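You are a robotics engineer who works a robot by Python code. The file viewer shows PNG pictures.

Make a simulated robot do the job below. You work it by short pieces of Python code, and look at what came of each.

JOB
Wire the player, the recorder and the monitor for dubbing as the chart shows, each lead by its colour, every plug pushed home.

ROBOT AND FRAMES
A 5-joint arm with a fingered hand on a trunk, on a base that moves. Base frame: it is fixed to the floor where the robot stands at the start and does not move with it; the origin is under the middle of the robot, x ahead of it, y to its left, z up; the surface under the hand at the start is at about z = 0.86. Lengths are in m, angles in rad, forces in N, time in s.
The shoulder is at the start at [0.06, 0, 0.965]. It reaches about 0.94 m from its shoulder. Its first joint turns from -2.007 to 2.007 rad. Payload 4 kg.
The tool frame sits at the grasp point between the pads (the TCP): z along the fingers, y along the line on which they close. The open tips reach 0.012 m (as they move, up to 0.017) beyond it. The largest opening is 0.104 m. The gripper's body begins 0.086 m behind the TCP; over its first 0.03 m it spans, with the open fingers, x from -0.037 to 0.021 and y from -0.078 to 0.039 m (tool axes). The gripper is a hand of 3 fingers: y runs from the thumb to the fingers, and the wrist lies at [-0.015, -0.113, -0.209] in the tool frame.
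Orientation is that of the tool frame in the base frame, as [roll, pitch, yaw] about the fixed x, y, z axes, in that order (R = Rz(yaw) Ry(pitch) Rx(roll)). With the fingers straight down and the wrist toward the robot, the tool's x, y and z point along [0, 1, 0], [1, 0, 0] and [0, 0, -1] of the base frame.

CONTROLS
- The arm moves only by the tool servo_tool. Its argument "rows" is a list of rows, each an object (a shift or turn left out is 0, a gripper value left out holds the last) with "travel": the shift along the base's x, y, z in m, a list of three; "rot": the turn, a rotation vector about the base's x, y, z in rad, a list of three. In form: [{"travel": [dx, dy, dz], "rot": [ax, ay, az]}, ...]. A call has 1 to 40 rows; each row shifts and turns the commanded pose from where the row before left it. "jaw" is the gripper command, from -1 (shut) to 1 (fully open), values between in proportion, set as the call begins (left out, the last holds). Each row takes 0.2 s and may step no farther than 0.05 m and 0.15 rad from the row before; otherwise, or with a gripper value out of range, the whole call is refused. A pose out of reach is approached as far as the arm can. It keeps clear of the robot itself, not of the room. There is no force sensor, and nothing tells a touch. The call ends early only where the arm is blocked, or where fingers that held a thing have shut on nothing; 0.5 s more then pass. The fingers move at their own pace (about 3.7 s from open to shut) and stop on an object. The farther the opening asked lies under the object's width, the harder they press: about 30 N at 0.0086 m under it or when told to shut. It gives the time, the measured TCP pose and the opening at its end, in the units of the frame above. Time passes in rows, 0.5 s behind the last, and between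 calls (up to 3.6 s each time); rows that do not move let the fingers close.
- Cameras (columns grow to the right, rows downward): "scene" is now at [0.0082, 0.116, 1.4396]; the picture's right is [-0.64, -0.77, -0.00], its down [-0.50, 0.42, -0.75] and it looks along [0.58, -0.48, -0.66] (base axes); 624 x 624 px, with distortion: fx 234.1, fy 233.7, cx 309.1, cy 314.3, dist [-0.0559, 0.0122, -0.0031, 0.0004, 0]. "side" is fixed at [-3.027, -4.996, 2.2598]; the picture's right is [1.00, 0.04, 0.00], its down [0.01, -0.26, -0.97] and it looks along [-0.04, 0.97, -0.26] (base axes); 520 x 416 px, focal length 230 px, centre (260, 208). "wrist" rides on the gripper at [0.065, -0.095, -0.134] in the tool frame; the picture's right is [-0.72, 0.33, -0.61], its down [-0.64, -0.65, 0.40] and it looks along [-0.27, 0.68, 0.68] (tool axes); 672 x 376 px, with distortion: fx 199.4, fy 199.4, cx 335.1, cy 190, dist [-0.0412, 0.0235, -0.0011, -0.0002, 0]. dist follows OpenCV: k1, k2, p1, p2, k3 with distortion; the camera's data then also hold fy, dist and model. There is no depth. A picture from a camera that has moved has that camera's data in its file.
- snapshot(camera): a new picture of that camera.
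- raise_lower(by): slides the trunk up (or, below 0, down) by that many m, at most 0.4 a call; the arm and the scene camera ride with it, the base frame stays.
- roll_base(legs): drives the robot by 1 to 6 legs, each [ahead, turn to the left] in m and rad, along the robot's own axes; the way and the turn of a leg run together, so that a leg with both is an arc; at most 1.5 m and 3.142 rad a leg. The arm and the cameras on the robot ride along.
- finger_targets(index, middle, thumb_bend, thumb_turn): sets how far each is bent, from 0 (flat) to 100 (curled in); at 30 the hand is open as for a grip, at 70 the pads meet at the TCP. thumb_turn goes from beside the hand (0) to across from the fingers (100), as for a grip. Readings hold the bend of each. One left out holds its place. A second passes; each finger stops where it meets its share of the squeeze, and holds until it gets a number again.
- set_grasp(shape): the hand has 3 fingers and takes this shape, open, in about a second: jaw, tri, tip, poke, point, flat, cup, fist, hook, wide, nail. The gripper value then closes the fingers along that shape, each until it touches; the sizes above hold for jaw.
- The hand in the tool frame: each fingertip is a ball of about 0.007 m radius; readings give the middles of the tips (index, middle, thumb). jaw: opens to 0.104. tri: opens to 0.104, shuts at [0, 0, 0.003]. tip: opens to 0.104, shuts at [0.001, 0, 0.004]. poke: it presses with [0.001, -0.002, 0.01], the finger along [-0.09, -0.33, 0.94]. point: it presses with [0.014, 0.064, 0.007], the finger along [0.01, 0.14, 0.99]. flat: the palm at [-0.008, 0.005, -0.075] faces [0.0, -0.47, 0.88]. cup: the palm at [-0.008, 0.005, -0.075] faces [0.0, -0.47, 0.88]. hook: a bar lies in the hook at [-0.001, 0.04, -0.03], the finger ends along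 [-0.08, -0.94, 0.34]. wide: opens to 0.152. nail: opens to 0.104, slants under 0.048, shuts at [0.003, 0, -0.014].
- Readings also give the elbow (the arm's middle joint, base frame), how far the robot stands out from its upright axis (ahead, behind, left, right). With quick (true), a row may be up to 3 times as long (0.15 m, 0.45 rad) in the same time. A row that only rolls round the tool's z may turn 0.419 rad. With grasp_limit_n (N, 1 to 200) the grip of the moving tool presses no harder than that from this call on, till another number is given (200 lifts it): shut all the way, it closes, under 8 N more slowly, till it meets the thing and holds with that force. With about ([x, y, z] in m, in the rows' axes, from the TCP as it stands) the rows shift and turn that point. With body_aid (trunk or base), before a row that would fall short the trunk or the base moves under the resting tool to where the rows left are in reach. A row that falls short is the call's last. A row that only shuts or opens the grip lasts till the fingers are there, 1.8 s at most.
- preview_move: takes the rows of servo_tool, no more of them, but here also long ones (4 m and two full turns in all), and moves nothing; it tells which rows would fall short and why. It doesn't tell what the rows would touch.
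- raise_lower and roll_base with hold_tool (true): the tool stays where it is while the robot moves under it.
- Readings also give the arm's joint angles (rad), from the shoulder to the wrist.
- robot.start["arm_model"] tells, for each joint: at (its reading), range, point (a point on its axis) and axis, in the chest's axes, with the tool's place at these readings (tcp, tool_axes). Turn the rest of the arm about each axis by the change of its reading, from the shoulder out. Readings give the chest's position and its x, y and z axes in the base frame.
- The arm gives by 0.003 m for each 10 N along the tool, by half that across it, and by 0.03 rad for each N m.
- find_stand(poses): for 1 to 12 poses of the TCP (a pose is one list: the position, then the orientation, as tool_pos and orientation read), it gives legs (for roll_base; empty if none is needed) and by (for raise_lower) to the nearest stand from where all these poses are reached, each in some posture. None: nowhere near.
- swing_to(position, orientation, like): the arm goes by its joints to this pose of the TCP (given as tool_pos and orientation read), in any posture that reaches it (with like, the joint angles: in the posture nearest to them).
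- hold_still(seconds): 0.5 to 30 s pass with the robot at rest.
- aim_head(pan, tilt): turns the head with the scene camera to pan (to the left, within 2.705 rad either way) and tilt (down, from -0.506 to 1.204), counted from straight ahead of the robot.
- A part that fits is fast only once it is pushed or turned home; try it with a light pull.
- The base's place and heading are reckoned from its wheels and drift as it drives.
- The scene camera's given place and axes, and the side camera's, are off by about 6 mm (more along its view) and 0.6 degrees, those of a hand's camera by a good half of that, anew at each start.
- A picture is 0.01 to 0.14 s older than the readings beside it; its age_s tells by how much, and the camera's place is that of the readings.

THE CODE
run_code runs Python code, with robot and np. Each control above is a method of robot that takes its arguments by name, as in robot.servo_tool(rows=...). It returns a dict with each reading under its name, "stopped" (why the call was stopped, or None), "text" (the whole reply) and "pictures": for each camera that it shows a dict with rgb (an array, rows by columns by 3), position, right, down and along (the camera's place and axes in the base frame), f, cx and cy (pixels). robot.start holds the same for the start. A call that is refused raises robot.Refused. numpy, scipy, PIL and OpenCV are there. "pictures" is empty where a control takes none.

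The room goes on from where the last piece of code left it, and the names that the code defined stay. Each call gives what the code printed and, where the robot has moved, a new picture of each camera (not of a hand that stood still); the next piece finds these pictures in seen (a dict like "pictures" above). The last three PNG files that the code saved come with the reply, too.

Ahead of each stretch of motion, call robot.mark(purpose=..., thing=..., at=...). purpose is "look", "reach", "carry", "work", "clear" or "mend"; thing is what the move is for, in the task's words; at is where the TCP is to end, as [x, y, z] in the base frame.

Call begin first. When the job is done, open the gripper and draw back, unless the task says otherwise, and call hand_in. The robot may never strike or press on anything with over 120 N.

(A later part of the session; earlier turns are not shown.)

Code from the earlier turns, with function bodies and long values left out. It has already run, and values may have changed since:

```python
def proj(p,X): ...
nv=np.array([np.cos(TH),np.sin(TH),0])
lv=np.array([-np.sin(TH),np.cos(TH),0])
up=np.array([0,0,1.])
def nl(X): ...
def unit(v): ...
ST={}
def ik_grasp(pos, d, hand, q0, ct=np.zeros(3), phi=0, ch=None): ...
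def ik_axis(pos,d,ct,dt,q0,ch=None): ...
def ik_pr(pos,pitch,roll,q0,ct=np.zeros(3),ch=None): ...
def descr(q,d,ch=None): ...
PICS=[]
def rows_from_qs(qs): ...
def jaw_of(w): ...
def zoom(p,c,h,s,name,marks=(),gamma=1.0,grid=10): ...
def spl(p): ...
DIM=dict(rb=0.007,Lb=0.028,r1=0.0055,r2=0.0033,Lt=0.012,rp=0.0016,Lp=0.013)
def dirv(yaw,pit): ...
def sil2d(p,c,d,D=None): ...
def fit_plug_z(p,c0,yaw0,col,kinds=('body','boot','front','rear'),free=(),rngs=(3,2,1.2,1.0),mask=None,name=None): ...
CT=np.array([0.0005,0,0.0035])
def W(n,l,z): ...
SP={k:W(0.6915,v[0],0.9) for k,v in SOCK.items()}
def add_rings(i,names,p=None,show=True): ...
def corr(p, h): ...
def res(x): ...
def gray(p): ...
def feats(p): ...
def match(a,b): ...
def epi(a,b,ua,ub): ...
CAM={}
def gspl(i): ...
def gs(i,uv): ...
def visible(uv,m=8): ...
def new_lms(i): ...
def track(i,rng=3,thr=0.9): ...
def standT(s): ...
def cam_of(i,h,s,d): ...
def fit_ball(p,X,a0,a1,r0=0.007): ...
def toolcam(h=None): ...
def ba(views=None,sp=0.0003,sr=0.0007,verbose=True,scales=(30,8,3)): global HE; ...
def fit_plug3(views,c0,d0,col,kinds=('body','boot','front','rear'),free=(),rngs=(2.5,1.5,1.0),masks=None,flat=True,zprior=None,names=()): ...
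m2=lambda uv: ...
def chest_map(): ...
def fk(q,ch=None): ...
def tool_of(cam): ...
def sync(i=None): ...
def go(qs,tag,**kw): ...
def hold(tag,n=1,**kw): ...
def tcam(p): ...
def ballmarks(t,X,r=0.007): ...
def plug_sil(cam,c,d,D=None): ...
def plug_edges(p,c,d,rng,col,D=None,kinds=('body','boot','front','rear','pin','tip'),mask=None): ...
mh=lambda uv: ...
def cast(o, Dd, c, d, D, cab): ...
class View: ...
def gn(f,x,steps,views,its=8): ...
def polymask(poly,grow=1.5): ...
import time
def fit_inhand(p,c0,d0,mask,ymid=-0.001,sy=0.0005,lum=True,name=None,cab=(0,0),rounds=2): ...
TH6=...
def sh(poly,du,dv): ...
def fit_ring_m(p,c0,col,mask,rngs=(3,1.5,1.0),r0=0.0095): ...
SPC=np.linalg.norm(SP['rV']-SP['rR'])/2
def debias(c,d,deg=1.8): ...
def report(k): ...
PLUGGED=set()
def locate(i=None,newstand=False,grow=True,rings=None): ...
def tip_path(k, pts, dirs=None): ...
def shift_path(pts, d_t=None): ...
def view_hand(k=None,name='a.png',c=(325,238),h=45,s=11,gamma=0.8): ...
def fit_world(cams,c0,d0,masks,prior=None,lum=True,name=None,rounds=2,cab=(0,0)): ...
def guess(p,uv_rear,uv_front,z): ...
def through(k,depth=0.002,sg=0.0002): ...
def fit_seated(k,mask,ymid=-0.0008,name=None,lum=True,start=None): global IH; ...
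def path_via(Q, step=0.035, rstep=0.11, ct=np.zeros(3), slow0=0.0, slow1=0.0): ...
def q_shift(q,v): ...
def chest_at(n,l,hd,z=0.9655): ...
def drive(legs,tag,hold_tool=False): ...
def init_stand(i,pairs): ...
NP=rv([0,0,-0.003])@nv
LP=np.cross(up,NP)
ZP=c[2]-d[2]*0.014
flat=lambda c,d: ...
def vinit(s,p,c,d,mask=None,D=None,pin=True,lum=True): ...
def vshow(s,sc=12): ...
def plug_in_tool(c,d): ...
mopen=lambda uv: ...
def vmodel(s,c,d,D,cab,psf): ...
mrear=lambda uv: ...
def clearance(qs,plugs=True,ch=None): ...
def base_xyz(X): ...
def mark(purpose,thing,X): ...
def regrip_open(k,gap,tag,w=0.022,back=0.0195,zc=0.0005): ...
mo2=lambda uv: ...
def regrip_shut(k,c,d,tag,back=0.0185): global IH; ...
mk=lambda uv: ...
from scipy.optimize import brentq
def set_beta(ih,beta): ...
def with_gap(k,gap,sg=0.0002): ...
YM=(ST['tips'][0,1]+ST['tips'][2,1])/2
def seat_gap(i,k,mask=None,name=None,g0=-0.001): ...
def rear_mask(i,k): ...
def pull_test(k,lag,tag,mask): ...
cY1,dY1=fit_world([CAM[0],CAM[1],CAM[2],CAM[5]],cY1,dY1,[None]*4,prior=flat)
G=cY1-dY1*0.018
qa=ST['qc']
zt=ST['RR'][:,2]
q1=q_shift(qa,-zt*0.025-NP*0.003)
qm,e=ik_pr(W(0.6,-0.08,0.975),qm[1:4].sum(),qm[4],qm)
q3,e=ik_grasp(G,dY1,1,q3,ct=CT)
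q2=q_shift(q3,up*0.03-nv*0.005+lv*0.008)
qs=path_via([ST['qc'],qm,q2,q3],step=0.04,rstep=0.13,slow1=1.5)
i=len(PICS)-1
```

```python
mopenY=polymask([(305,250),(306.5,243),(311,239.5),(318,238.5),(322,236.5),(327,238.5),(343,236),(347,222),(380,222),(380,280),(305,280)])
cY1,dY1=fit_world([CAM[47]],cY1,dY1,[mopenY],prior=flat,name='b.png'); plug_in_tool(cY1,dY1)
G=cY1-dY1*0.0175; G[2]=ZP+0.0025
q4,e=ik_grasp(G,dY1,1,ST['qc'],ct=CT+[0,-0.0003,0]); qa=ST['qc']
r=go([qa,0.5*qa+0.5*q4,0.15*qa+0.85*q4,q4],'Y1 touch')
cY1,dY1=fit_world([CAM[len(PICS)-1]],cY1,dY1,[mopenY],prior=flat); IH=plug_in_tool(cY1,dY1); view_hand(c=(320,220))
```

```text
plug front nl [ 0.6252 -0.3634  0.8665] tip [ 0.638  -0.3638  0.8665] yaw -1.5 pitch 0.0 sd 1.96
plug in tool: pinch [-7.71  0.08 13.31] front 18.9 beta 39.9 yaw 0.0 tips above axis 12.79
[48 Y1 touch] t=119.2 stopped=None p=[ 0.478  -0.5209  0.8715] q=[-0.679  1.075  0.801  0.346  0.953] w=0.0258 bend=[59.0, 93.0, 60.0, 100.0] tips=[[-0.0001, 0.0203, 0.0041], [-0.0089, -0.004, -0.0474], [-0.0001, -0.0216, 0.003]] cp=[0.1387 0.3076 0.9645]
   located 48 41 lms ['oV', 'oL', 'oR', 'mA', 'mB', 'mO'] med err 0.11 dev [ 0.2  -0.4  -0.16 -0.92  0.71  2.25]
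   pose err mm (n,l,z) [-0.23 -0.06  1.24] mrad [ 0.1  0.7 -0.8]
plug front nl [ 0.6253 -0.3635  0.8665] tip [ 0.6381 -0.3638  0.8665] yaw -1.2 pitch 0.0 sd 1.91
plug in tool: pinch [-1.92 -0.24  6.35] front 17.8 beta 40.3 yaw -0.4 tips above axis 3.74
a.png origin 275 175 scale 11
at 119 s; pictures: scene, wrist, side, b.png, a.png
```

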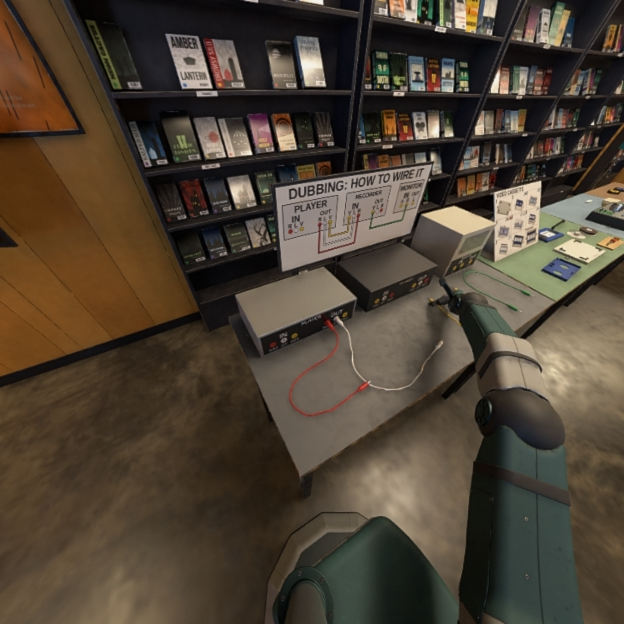

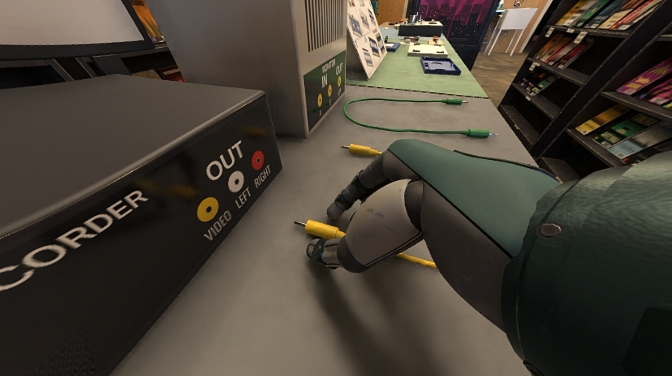

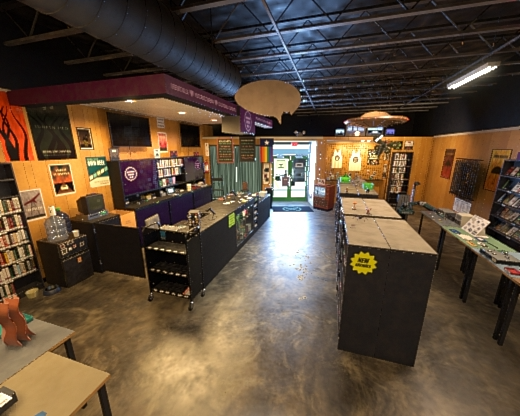

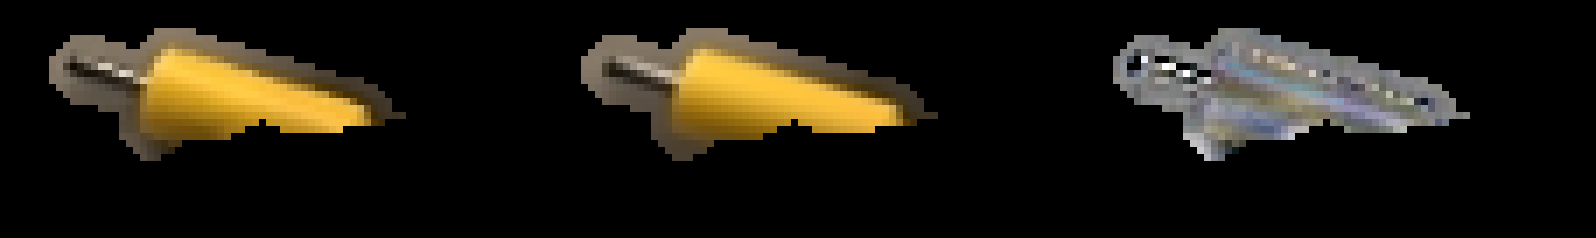

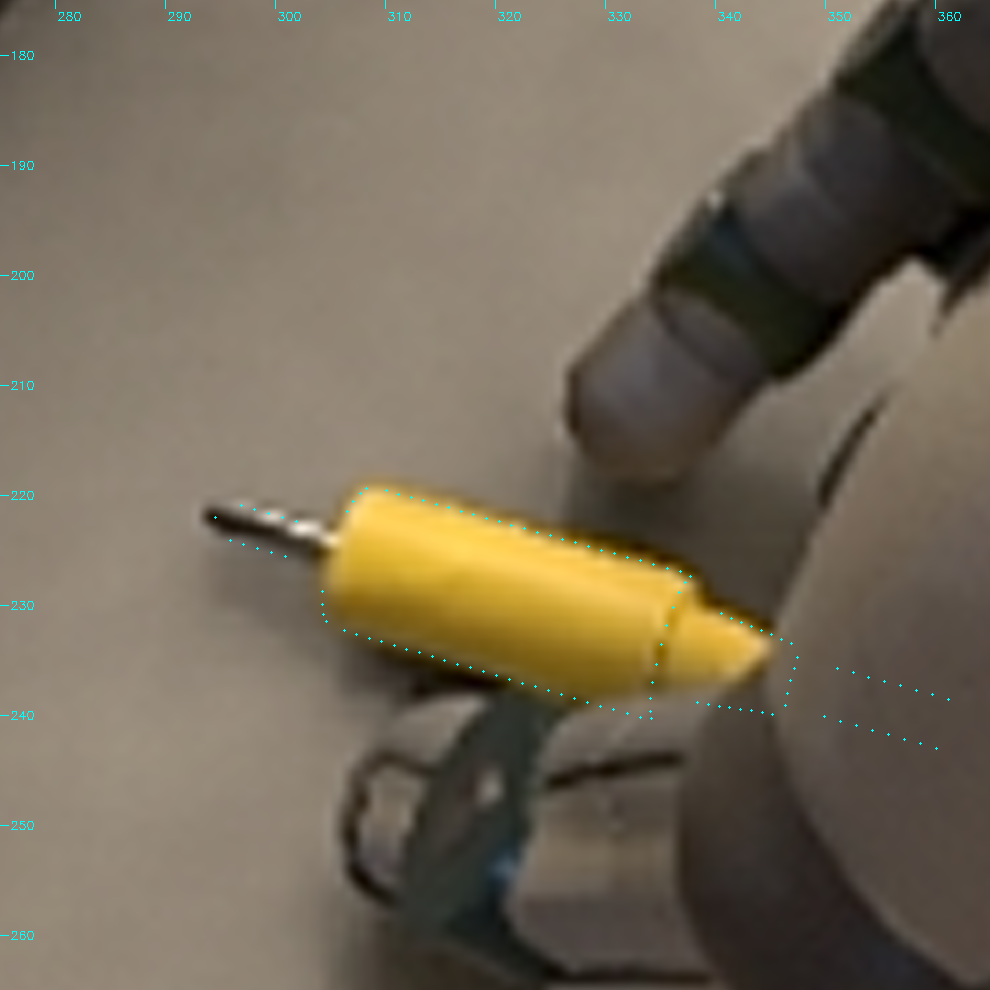

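```python
def patch_shift(i,j,c,h=5):
    g=np.stack(np.meshgrid(np.arange(-h,h+1.),np.arange(-h,h+1.)),-1).reshape(-1,2); T=gs(i,np.array(c)+g); u=np.array(c,float)
    for it in range(12):
        I=gs(j,u+g); gx=gs(j,u+g+[.25,0])-gs(j,u+g-[.25,0]); gy=gs(j,u+g+[0,.25])-gs(j,u+g-[0,.25])
        s=np.linalg.lstsq(np.c_[-2*gx,-2*gy,T,np.ones(len(T))],I,rcond=None)[0]; u=u+np.clip(s[:2],-.7,.7)
    return np.round(u-c,2)
print(patch_shift(47,48,(313,249)),patch_shift(47,48,(339,204)))
r=go([ST['qc'],q_shift(ST['qc'],-up*0.001)],'Y1 touch2'); i=len(PICS)-1
print(patch_shift(48,i,(313,249)),patch_shift(48,i,(339,204)),'plug',patch_shift(48,i,(304,224)))
cY1,dY1=fit_world([CAM[i]],cY1,dY1,[mopenY],prior=flat); IH=plug_in_tool(cY1,dY1)
```

```text
[ 0.02 -0.03] [ 0.04 -0.09]
[49 Y1 touch2] t=119.5 stopped=None p=[ 0.478  -0.5207  0.8713] q=[-0.679  1.077  0.803  0.346  0.953] w=0.0258 bend=[59.0, 93.0, 60.0, 100.0] tips=[[-0.0001, 0.0203, 0.0041], [-0.0089, -0.004, -0.0474], [-0.0001, -0.0216, 0.003]] cp=[0.1386 0.3078 0.9645]
   located 49 46 lms ['oV', 'oL', 'oR', 'mA', 'mB', 'mO'] med err 0.10 dev [ 0.18 -0.45 -0.16 -0.94  0.58  2.32]
   pose err mm (n,l,z) [0.04 0.16 0.85] mrad [-0.1 -0.4  0. ]
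[-0.01 -0.16] [-0.06  0.04] plug [ 0.27 -0.19]
plug front nl [ 0.6252 -0.3636  0.8665] tip [ 0.638  -0.3641  0.8665] yaw -1.8 pitch 0.0 sd 1.89
plug in tool: pinch [-1.82 -0.08  6.23] front 17.7 beta 40.3 yaw 0.2 tips above axis 3.59
at 120 s; pictures: scene, wrist, side
```

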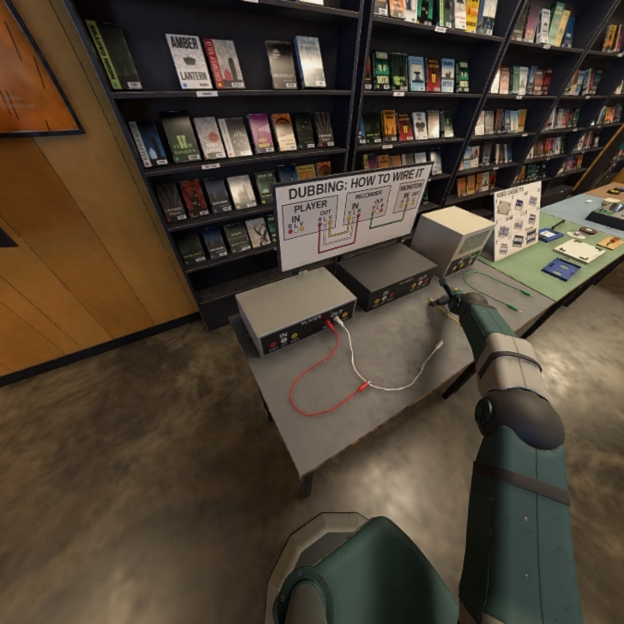

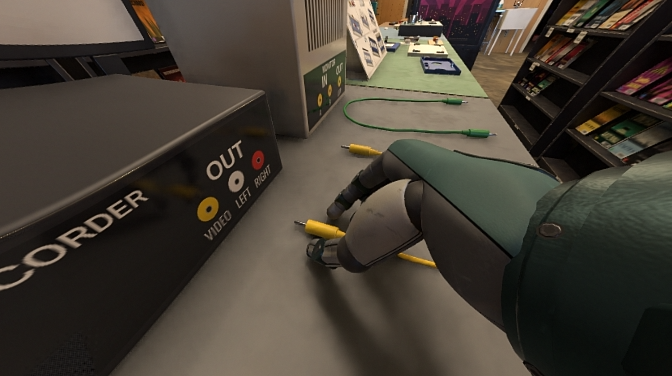

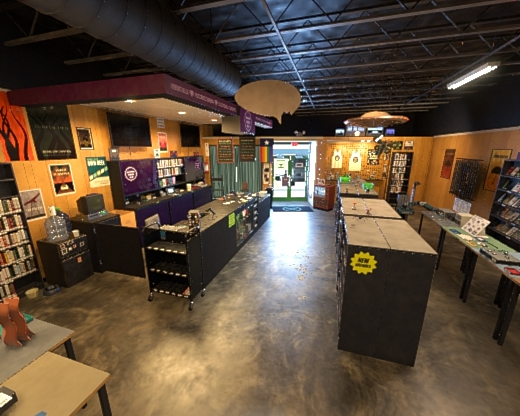

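```python
r=go([ST['qc'],q_shift(ST['qc'],up*0.0013)],'Y1 ease'); plug_in_tool(cY1,dY1)
r=hold('Y1 shut',jaw=-1,grasp_limit_n=8); IH=plug_in_tool(cY1,dY1); view_hand(c=(320,220))
THY=[(311,250),(311,238),(312.5,232.5),(316,229.3),(319.5,227.7),(322.5,227.5),(325.5,225),(330,224),(333,226),(344,226),(350,208),(380,208),(380,270)]
i=len(PICS)-1; c,d=fit_world([CAM[i]],cY1,dY1,[polymask(sh(THY,0.5,1))],prior=flat,name='b.png',rounds=3); IH=plug_in_tool(c,d)
```

```text
[50 Y1 ease] t=120.2 stopped=None p=[ 0.4779 -0.5211  0.8713] q=[-0.679  1.079  0.798  0.349  0.953] w=0.0258 bend=[59.0, 93.0, 60.0, 100.0] tips=[[-0.0001, 0.0203, 0.0041], [-0.0089, -0.004, -0.0474], [-0.0001, -0.0216, 0.003]] cp=[0.1386 0.3078 0.9644]
   located 50 48 lms ['oV', 'oL', 'oR', 'mA', 'mB', 'mO'] med err 0.10 dev [ 0.15 -0.35 -0.16 -0.79  0.74  2.31]
   pose err mm (n,l,z) [ 0.01 -0.32 -1.26] mrad [ 0.9  0.5 -0.4]
plug in tool: pinch [-1.84 -0.39  6.26] front 17.7 beta 40.3 yaw 0.2 tips above axis 3.62
[51 Y1 shut] t=121.7 stopped=None p=[ 0.4782 -0.521   0.8715] q=[-0.679  1.079  0.798  0.347  0.953] w=0.0057 bend=[67.0, 96.0, 67.0, 100.0] tips=[[0.0007, 0.0089, 0.0035], [-0.0085, -0.003, -0.0522], [-0.0005, -0.0108, 0.0023]] cp=[0.1386 0.3078 0.9645]
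   located 51 47 lms ['oV', 'oL', 'oR', 'mA', 'mB', 'mO'] med err 0.09 dev [ 0.18 -0.39 -0.16 -0.88  0.77  2.11]
plug in tool: pinch [-1.9  -0.31  6.34] front 17.4 beta 40.3 yaw 0.2 tips above axis 3.73
a.png origin 275 175 scale 11
plug front nl [ 0.6249 -0.3632  0.8665] tip [ 0.6377 -0.3638  0.8665] yaw -2.4 pitch 0.0 sd 2.02
plug in tool: pinch [-1.9  -0.91  6.36] front 17.0 beta 40.3 yaw 0.9 tips above axis 3.73
at 122 s; pictures: scene, wrist, side, a.png, b.png
```

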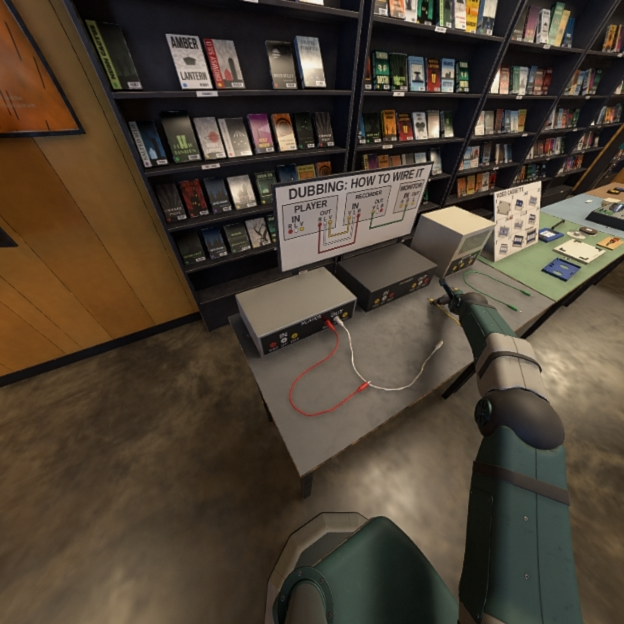

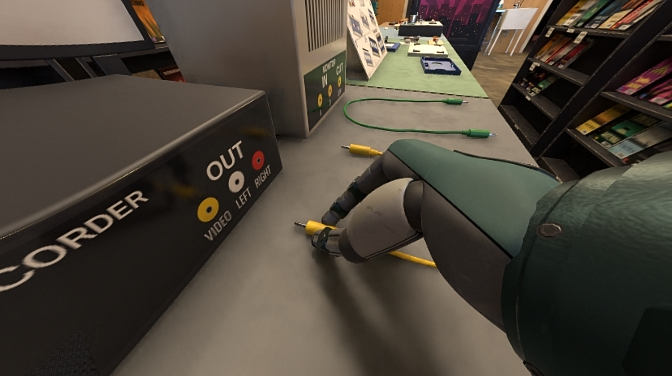

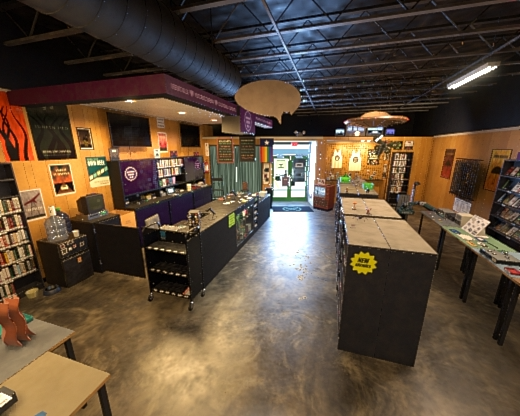

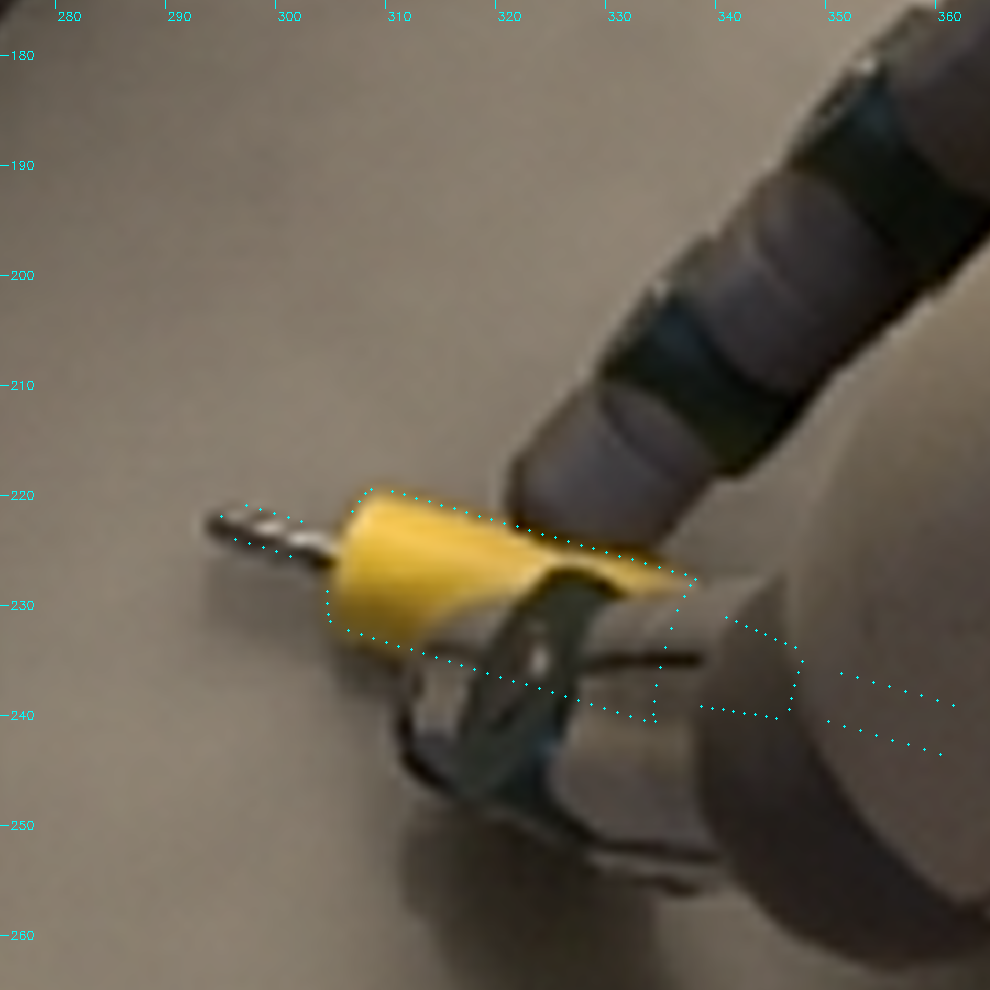

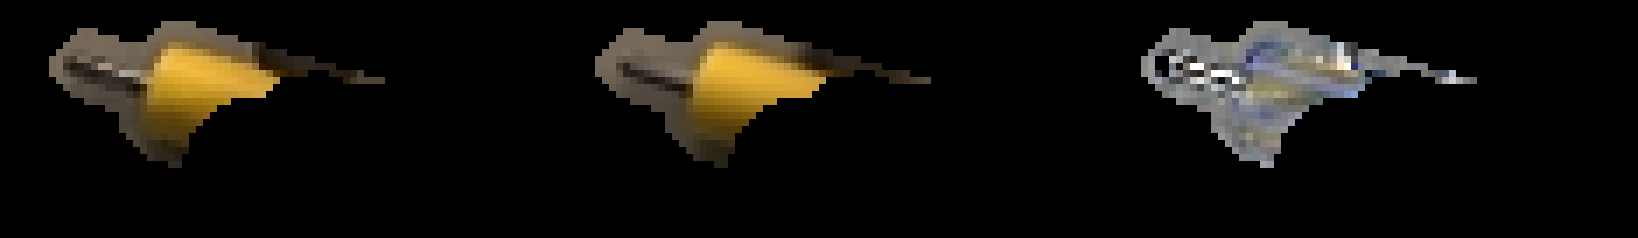

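```python
IH_grasp=IH; YM=-0.0009; MK=polymask(sh(THY,0.5,1))
tip_t=IH[0]+IH[1]*DIM['Lp']
qa=ST['qc']; q1=q_shift(qa,up*0.018+LP*0.003)
qb,e=ik_axis(SP['pV']-NP*0.012,NP,tip_t,IH[1],np.array([-1.06,0.62,1.43,0.48,1.42])); print(e,descr(qb,NP))
qm=0.35*qa+0.65*qb; qm,e=ik_pr(W(0.615,-0.13,0.905),qm[1:4].sum(),qm[4],qm)
qs=path_via([qa,q1,qm,qb],step=0.022,rstep=0.1,slow0=2,slow1=2); clearance(qs)
mark('carry','yellow lead, first plug',fk(qb)[0])
r=go(qs[:7],'Y1 lift'); view_hand(c=(320,220),name='b.png')
IH=fit_inhand(PICS[-1]['w'],*IH,MK,ymid=YM,sy=0.00005,rounds=2)
```

```text
2.042810365310288e-14 q=[-1.064  0.514  1.606  0.378  1.427] beta=40.3 phi=24.4 cam=[0.609  0.007  1.0762]
clear mm: {'player': (34, 'i0', 21), 'rec': (58, 'i0', 16), 'table': (14, 'i1', 0), 'pL': (15, 't0', 21), 'pR': (47, 't0', 21)} rows 21
[52 Y1 lift] t=123.5 stopped=None p=[ 0.4888 -0.4808  0.8963] q=[-0.71   0.922  1.012  0.314  0.998] w=0.0042 bend=[68.0, 100.0, 68.0, 100.0] tips=[[0.0, 0.0082, 0.0035], [-0.0086, -0.0022, -0.0583], [-0.0005, -0.0108, 0.0023]] cp=[0.1387 0.3076 0.9644]
   located 52 52 lms ['rR', 'oV', 'oL', 'oR', 'mA', 'mB', 'mO'] med err 0.15 dev [ 0.18 -0.82  1.06 -0.89  0.32  1.11]
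   pose err mm (n,l,z) [-0.73 -0.19 -0.09] mrad [-3.7 -1.1 -0.2]
b.png origin 275 175 scale 11
in hand: pinch pt mm [-2.28 -0.9   7.54] front 16.5 d [ 0.8294 -0.0915  0.5512] beta 33.4 yaw -5.2 tip mm [22.05 -3.58 23.71] tip px [293.6162 223.4073] sd 2.00 sig [0.06 0.02 0.02 0.3  0.05]
at 124 s; pictures: scene, wrist, side, b.png
```

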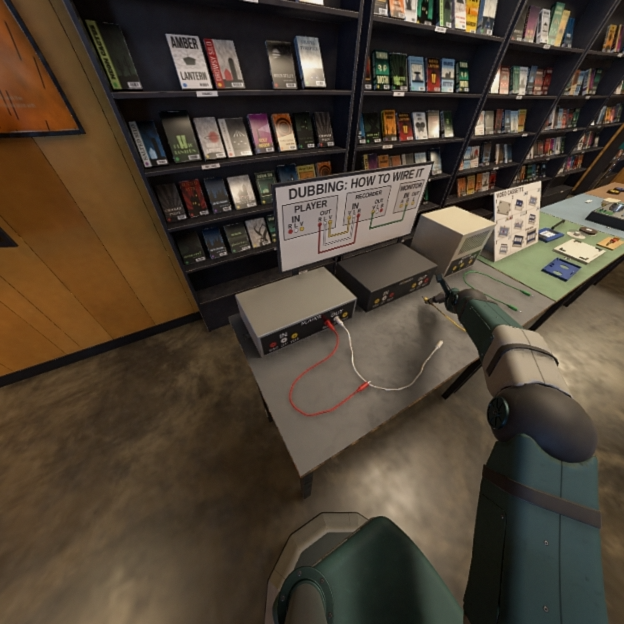

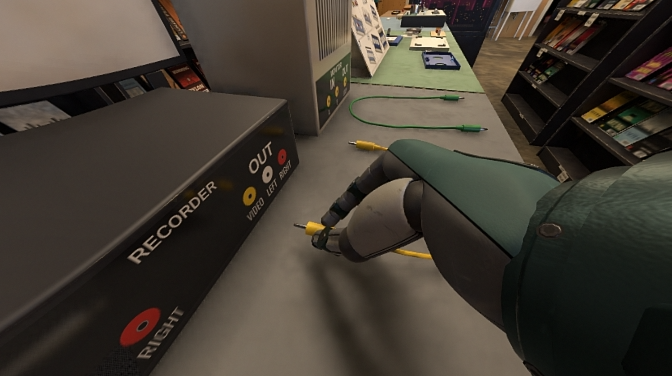

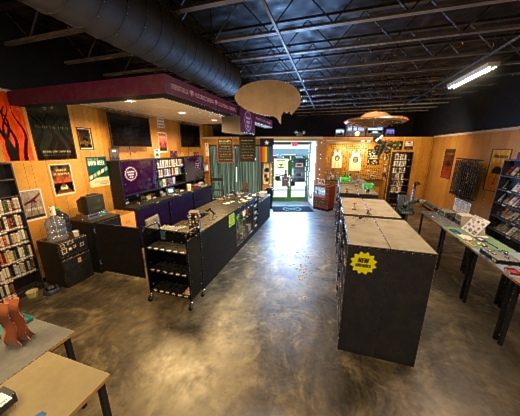

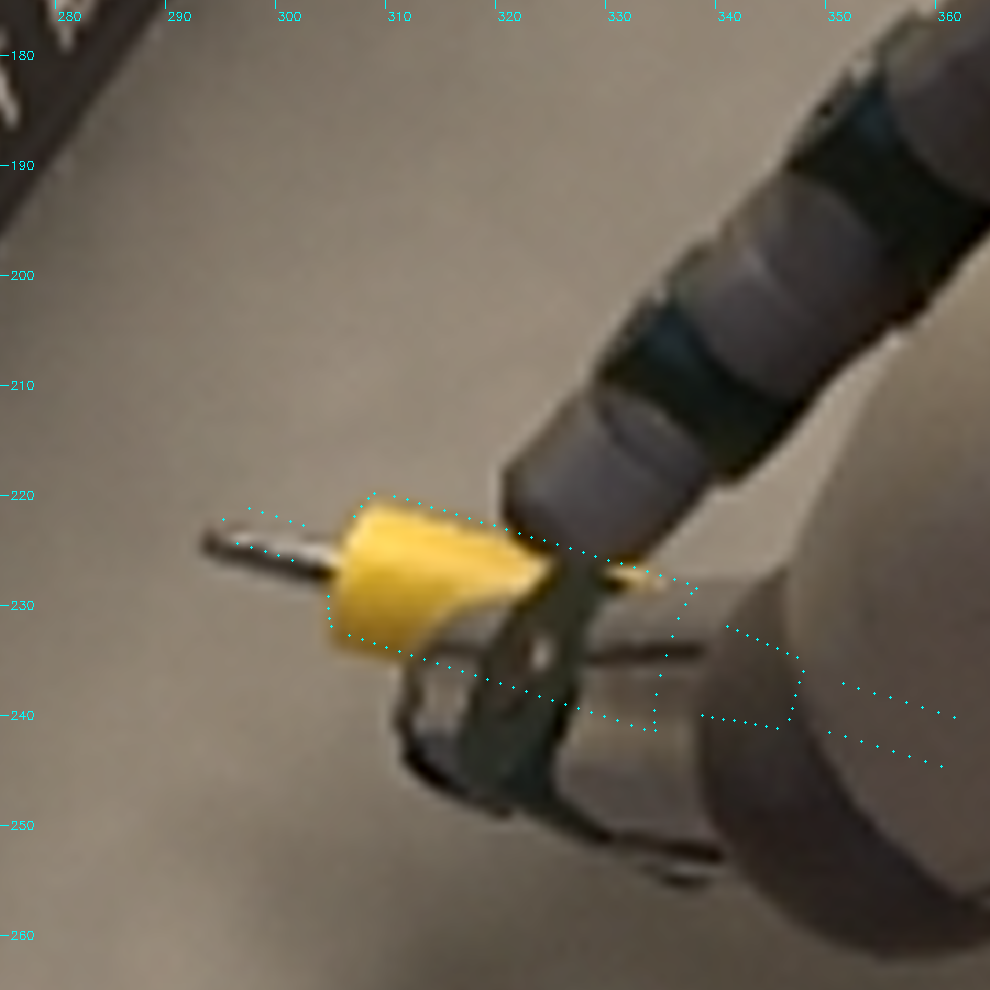

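```python
def set_yaw(ih,yaw):
    # turn about the pinch, the tip staying on its ray
    t=toolcam(); c,d=ih; g=c+d*((CT-c)@d); tp=c+d*DIM['Lp']; e=unit(tp-t['position'])
    s=brentq(lambda s:np.degrees(np.arcsin(unit(tp+e*s-g)[1]))-yaw,-0.02,0.02); d2=unit(tp+e*s-g); return tp+e*s-d2*DIM['Lp'],d2
IH=set_yaw(IH,-1); tip_t=IH[0]+IH[1]*DIM['Lp']; print(IH)
qb,e=ik_axis(SP['pV']-NP*0.009,NP,tip_t,IH[1],qb)
qs=path_via([ST['qc'],qm,qb],step=0.028,rstep=0.1,slow1=2); clearance(qs)
r=go(qs,'Y1 pre',grasp_limit_n=4); view_hand('pV',c=(315,220)); report('pV')
a=fit_inhand(PICS[-1]['w'],*IH,MK,ymid=YM,sy=0.00005,rounds=2)
zoom(PICS[-1]['s'],(348,318),25,16,'c.png',gamma=0.7);
```

```text
(array([ 0.0114, -0.0012,  0.0191]), array([ 0.7617, -0.0175,  0.6477]))
clear mm: {'player': (32, 't0', 13), 'rec': (58, 'i0', 9), 'table': (37, 'i1', 13), 'pL': (15, 't0', 13), 'pR': (48, 't0', 13)} rows 13
[53 Y1 pre] t=126.5 stopped=None p=[ 0.618  -0.2048  0.9079] q=[-1.066  0.525  1.576  0.421  1.464] w=0.0050 bend=[67.0, 99.0, 68.0, 100.0] tips=[[0.0013, 0.0083, 0.0038], [-0.0081, -0.0031, -0.0562], [0.0007, -0.0107, 0.0027]] cp=[0.1387 0.3077 0.9644]
   located 53 38 lms ['pV', 'rV', 'rL', 'rR', 'oV'] med err 0.56 dev [-0.02  0.68 -0.32  2.25 -0.5   0.31]
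   pose err mm (n,l,z) [ 0.38 -0.84  0.28] mrad [-3.2 -1.3  2.6]
a.png origin 270 175 scale 11
tip rel pV: n -8.62 l -0.77 z 0.34 mm; yaw 0.1 pitch 0.1 deg
in hand: pinch pt mm [-2.35 -0.9   7.02] front 17.1 d [ 0.7828 -0.0511  0.6202] beta 38.3 yaw -2.9 tip mm [21.07 -2.43 25.57] tip px [294.0935 223.6727] sd 2.20 sig [0.06 0.02 0.02 0.32 0.08]
c.png origin 323 293 scale 16
at 127 s; pictures: scene, wrist, side, a.png, c.png
```

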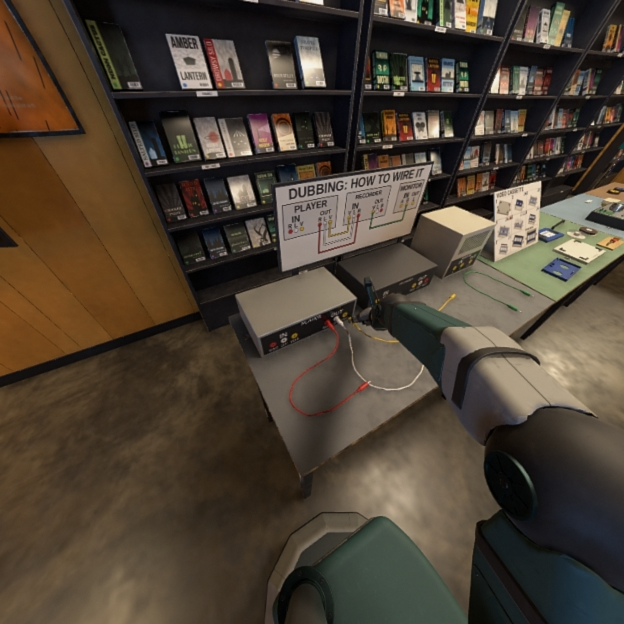

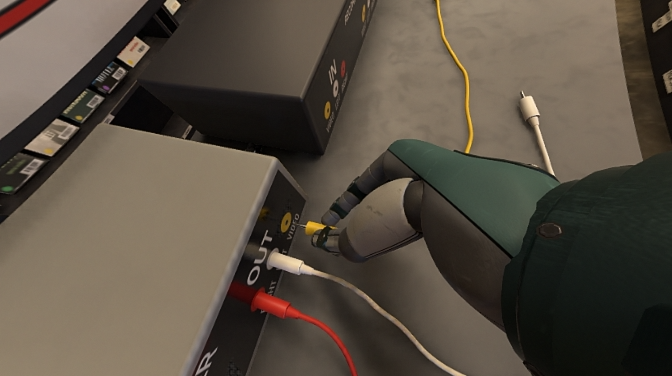

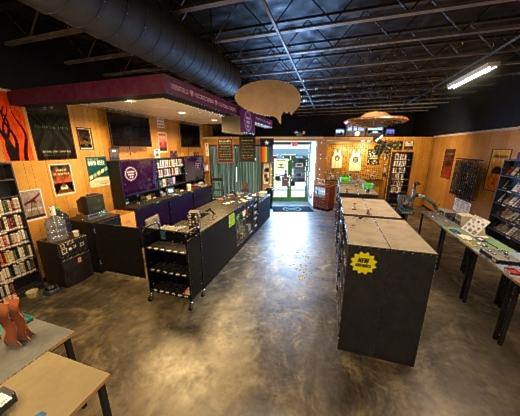

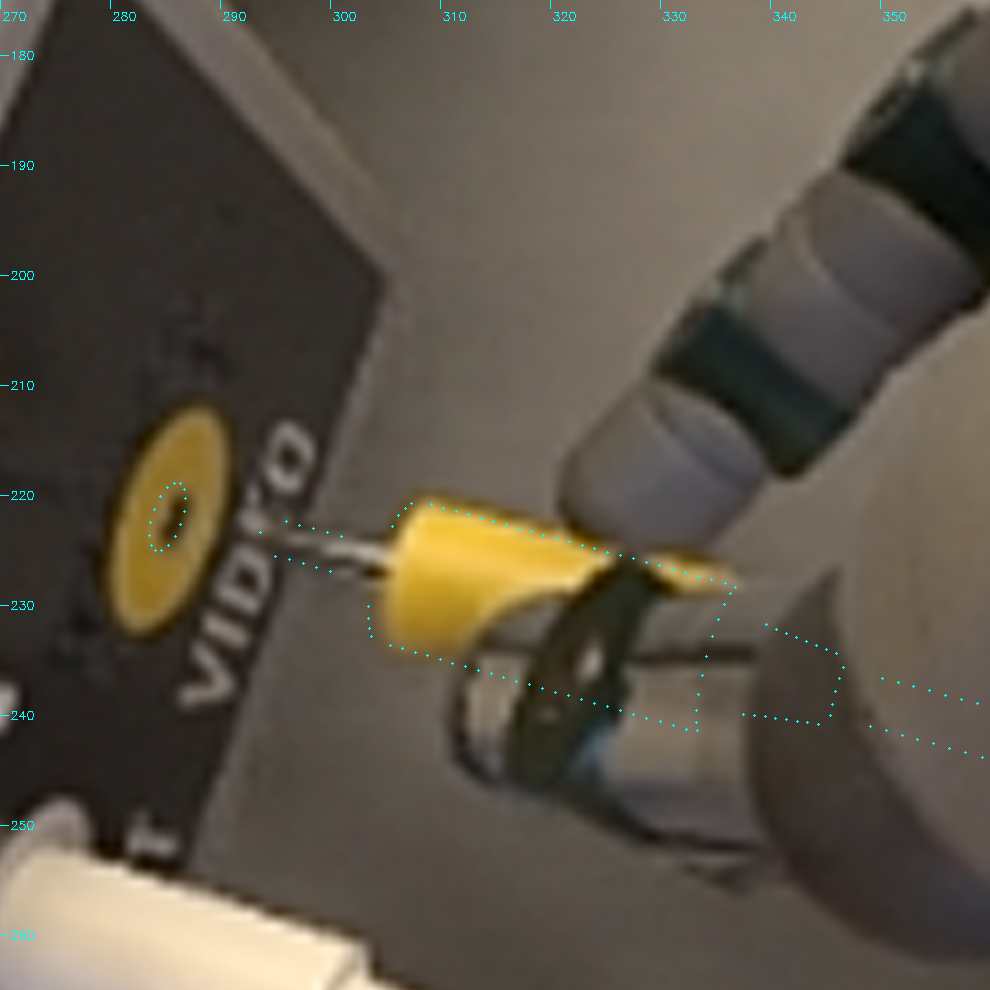

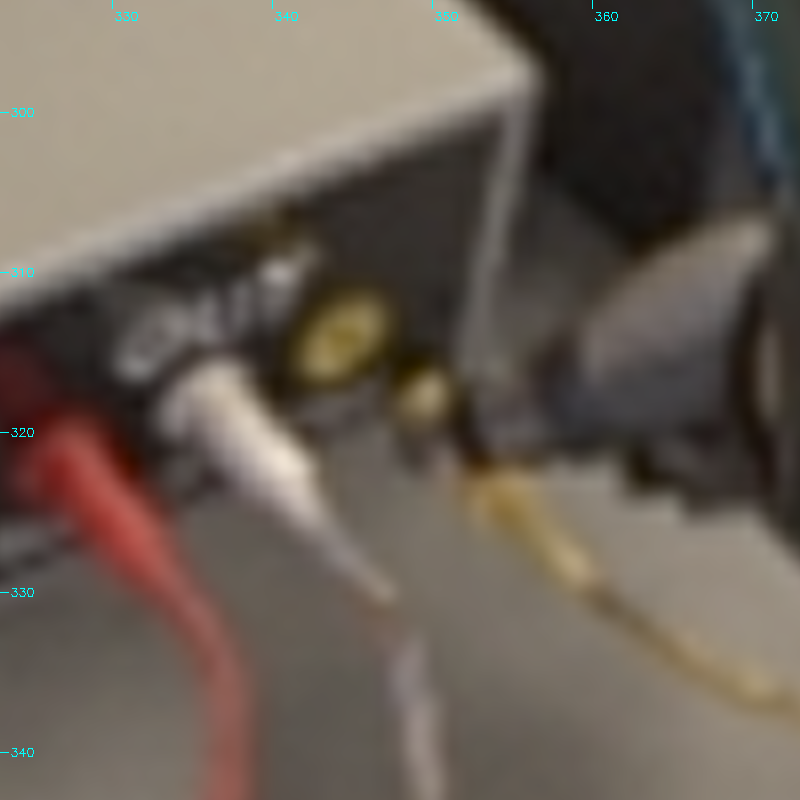

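```python
BAV=[0,1,2,3,5,6,10,14,15,16,17,22,23,27,43,46,47,52,53]
t0=time.time(); ba(views=BAV,sp=0.0004,sr=0.0012,scales=(10,3)); SP['pL']=SP['pV']+LP*SPC; SP['pR']=SP['pV']+LP*2*SPC; sync(53); print(time.time()-t0)
a=fit_inhand(PICS[-1]['w'],*a,MK,ymid=YM,sy=0.00005,rounds=1)
for y in (-3,0,2): IH=set_yaw(a,y); report('pV')
seat_gap(53,'pL',rear_mask(53,'pL'),g0=0); seat_gap(53,'pR',rear_mask(53,'pR'),g0=0)
c,d=fit_world([CAM[0],CAM[1],CAM[2],CAM[5],CAM[47]],cY1,dY1,[None]*4+[mopenY],rounds=1); print(c[2]-d[2]*0.014)
```

```text
cost 685/1449 HE mm/mrad [ 2.17  1.79  0.79  0.67 -2.91  4.83] +- [0.18 0.14 0.37 0.48 0.44 0.55] {1: array([-0.0026, -0.0018,  0.0292])}
22 107 med err 0.02 [-0.34 -0.12  0.03 -0.27 -0.69  1.53]
23 17 med err 0.04 [ 0.25 -0.13  0.51 -0.08 -0.61 -0.59]
27 37 med err 0.04 [ 0.23 -0.05  0.17 -0.06  0.19 -0.88]
43 43 med err 0.03 [-0.78  0.43  0.88  0.62  0.02 -0.14]
46 70 med err 0.05 [-0.56 -0.31 -0.29  0.31 -1.28  1.31]
47 49 med err 0.04 [-0.34  0.2  -0.19 -0.02 -0.72 -1.57]
52 78 med err 0.02 [ 0.32 -0.45  0.6  -1.32 -0.01  0.96]
53 50 med err 0.06 [-0.17  0.32 -0.29  0.89  0.56  1.04]
{'mA': [0.6903, -0.5738, 0.9007], 'mB': [0.6903, -0.6235, 0.9007], 'mO': [0.6902, -0.6832, 0.9007], 'oL': [0.6909, -0.3662, 0.9007], 'oR': [0.6908, -0.4, 0.9008], 'oV': [0.6909, -0.3324, 0.9007], 'pIL': [0.6921, 0.1988, 0.9007], 'pIR': [0.6922, 0.2326, 0.9008], 'pIV': [0.692, 0.1649, 0.9008], 'pV': [0.6916, -0.0166, 0.9008], 'rL': [0.6913, -0.185, 0.9007], 'rR': [0.6912, -0.2188, 0.9007], 'rV': [0.6914, -0.1511, 0.9007]}
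3.257627487182617
in hand: pinch pt mm [-2.37 -0.9   6.93] front 17.3 d [ 0.7725 -0.049   0.6331] beta 39.3 yaw -2.8 tip mm [20.92 -2.38 26.01] tip px [294.2231 223.8611] sd 2.17 sig [0.06 0.02 0.02 0.3  0.08]
tip rel pV: n -9.48 l -0.51 z 1.70 mm; yaw 1.3 pitch 2.1 deg
tip rel pV: n -8.27 l -0.83 z -1.27 mm; yaw 0.7 pitch -3.4 deg
tip rel pV: n -7.41 l -1.05 z -3.40 mm; yaw 0.3 pitch -7.1 deg
plug front nl [0.6918 0.0172 0.9008] tip [0.7046 0.0172 0.9008] yaw 0.0 pitch 0.0 sd 1.60
pL seated gap -0.18 mm
plug front nl [0.6919 0.0512 0.9008] tip [0.7047 0.0511 0.9008] yaw -0.1 pitch -0.0 sd 1.57
pR seated gap -0.11 mm
plug front nl [ 0.625  -0.3631  0.8667] tip [ 0.6378 -0.3636  0.8668] yaw -1.9 pitch 0.1 sd 1.77
0.8667292047238111
at 127 s; pictures: none, as the robot has not moved
```

```python
ZP=0.8667
IH=set_yaw(a,-2.3); report('pV')
mark('work','yellow plug into player OUT V',ST['P']+NP*0.022)
dnow=ST['RR']@IH[1]
r=go(tip_path('pV',[(-6,-0.2,0.4),(-3,0,0),(-0.7,0,0)],[unit(dnow+NP),NP,NP]),'Y1 near'); report('pV'); view_hand('pV',c=(310,224),h=28,s=18)
a=fit_inhand(PICS[-1]['w'],*IH,MK,ymid=YM,sy=0.00005,rounds=1)
zoom(PICS[-1]['s'],(348,318),15,24,'c.png',gamma=0.7);
```

```text
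tip rel pV: n -9.20 l -0.59 z 1.03 mm; yaw 1.2 pitch 0.8 deg
[54 Y1 near] t=127.8 stopped=stopped in row 3: the held thing left the tool; the commanded pose is now the measured one p=[ 0.6271 -0.2068  0.9064] q=[-1.073  0.555  1.522  0.475  1.497] w=0.0000 bend=[69.0, 93.0, 70.0, 100.0] tips=[[0.0011, 0.006, 0.0047], [-0.009, -0.0041, -0.0482], [0.0001, -0.0054, 0.0026]] cp=[0.1387 0.3077 0.9644]
time: 127.8
tool_pos: [0.6271, -0.2068, 0.9064]
orientation: [-2.542, -0.586, -0.7]
gripper_width: 0.0
shape: tip
bend: [69.0, 93.0, 70.0, 100.0]
fingertips: [[0.0011, 0.006, 0.0047], [-0.009, -0.0041, -0.0482], [0.0001, -0.0054, 0.0026]]
joint angles: [-1.073, 0.555, 0.0, 1.522, 0.0, 0.475, 1.497]
elbow: [0.2675, 0.0992, 1.2342]
joints allow a turn about the tool's z of: [0.349, 0.0]
trunk travel left (down, up): [-0.478, 0.512]
robot x, y, heading: [0.139, 0.3064, -1.858]
stands out: [0.422, 0.286, 0.63, 0.326]
chest position: [0.1387, 0.3077, 0.9644]
chest axes: [[-0.2858, -0.9583, 0.0], [0.9583, -0.2858, -0.0002], [0.0002, -0.0001, 1.0]]
head pan, tilt: [1.049, 0.798]
stopped in row 3: the held thing left the tool; the commanded pose is now the measured one
   located 54 30 lms ['pV', 'rV', 'rL', 'rR'] med err 0.17 dev [-0.62  0.14 -0.05  0.66 -0.15  0.77]
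   pose err mm (n,l,z) [-0.19  0.22 -0.49] mrad [0.2 0.9 2.1]
tip rel pV: n -0.91 l 0.29 z -0.52 mm; yaw 0.1 pitch -0.1 deg
a.png origin 282 196 scale 18
in hand: pinch pt mm [-3.79 -0.9   7.82] front 19.3 d [0.6958 0.0982 0.7115] beta 45.4 yaw 5.6 tip mm [18.55  2.25 30.66] tip px [296.1226 223.0354] sd 2.01 sig [0.12 0.09 0.11 0.47 0.3 ]
c.png origin 333 303 scale 24
at 128 s; pictures: scene, wrist, side, a.png, c.png
```

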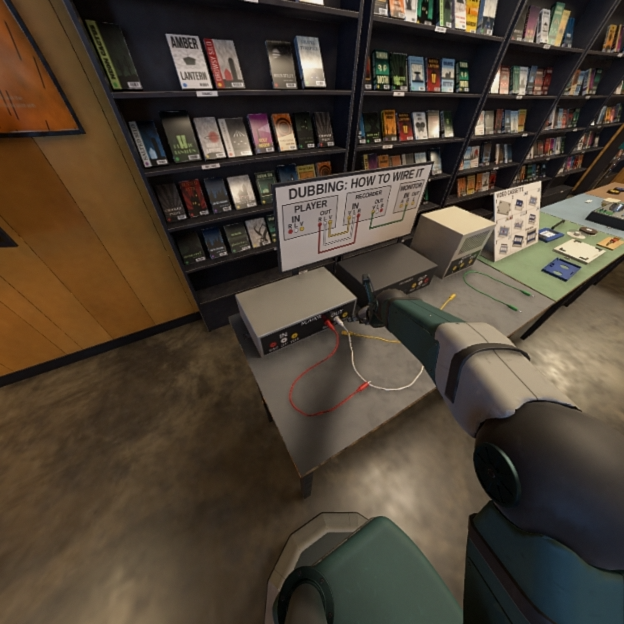

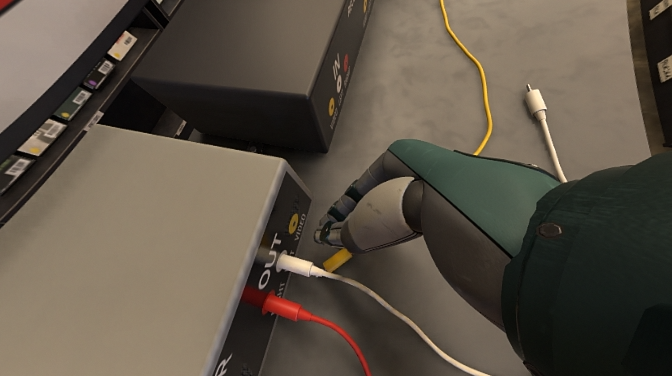

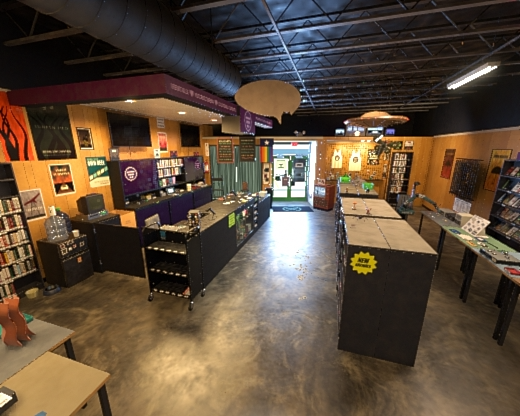

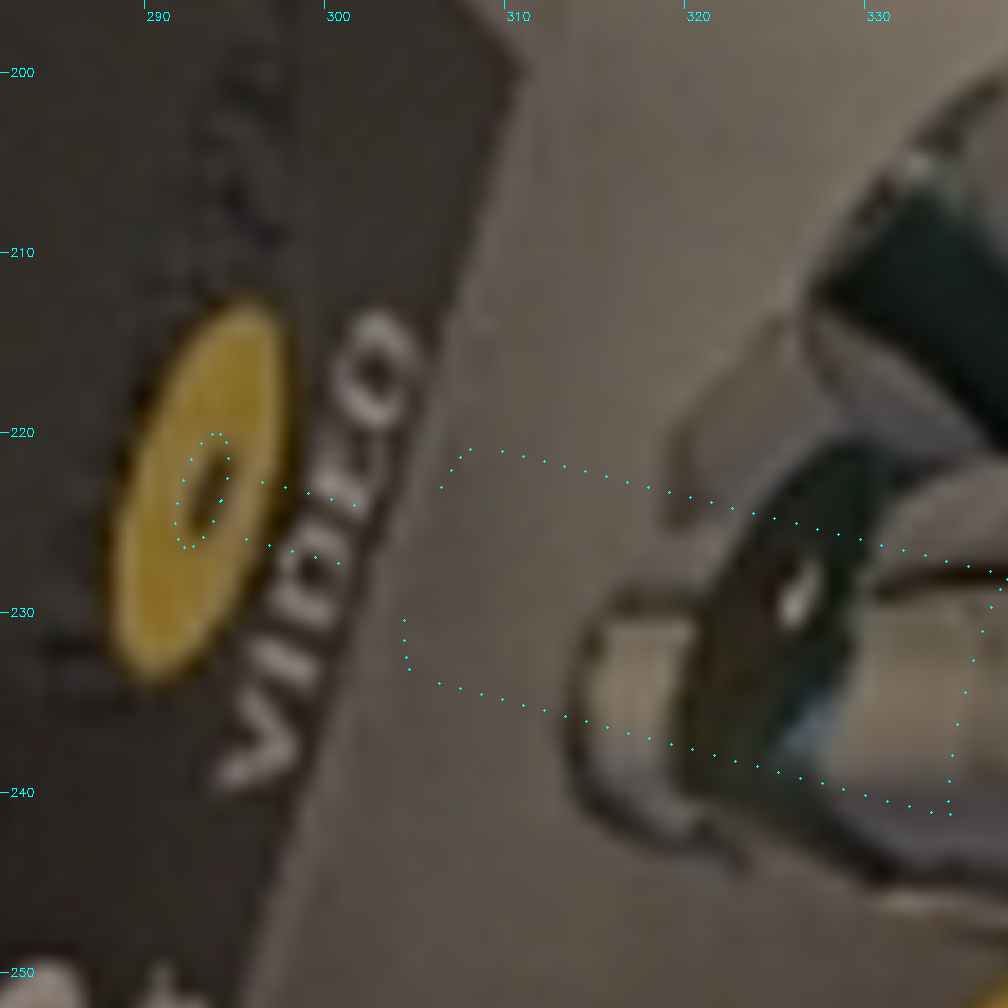

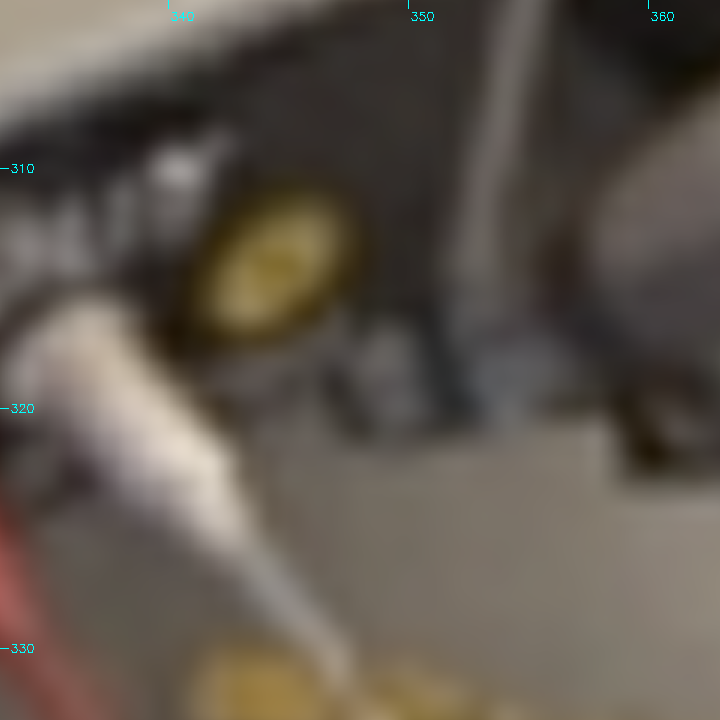

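```python
p=robot.snapshot(camera='wrist')['pictures']['wrist']; s=robot.snapshot(camera='scene')['pictures']['scene']
cam=dict(CAM[54]); cam['rgb']=p['rgb']; cam.pop('_spl',None)
zoom(cam,(335,262),36,13,'a.png',gamma=0.7); zoom(s,(385,330),(80,60),7,'b.png',gamma=0.8)
c,d=guess(cam,(348,254),(327,267),ZP); print(nl(c),d@NP,d@LP)
mk=lambda uv:(uv[:,1]>253+0.2*np.maximum(uv[:,0]-340,0))&(uv[:,1]<268.5+0.3*(uv[:,0]-325))&(uv[:,0]>321)
cY1,dY1=fit_world([cam],c,d,[mk],prior=flat,rounds=3,name='c.png')
```

```text
a.png origin 299 226 scale 13
b.png origin 305 270 scale 7
[[0.6587 0.0166 0.8667]] 0.7044249579677774 0.7097784714909963
plug front nl [0.6573 0.0156 0.8667] tip [0.6655 0.0254 0.8667] yaw 50.0 pitch 0.0 sd 1.71
at 128 s; pictures: a.png, b.png, c.png
```

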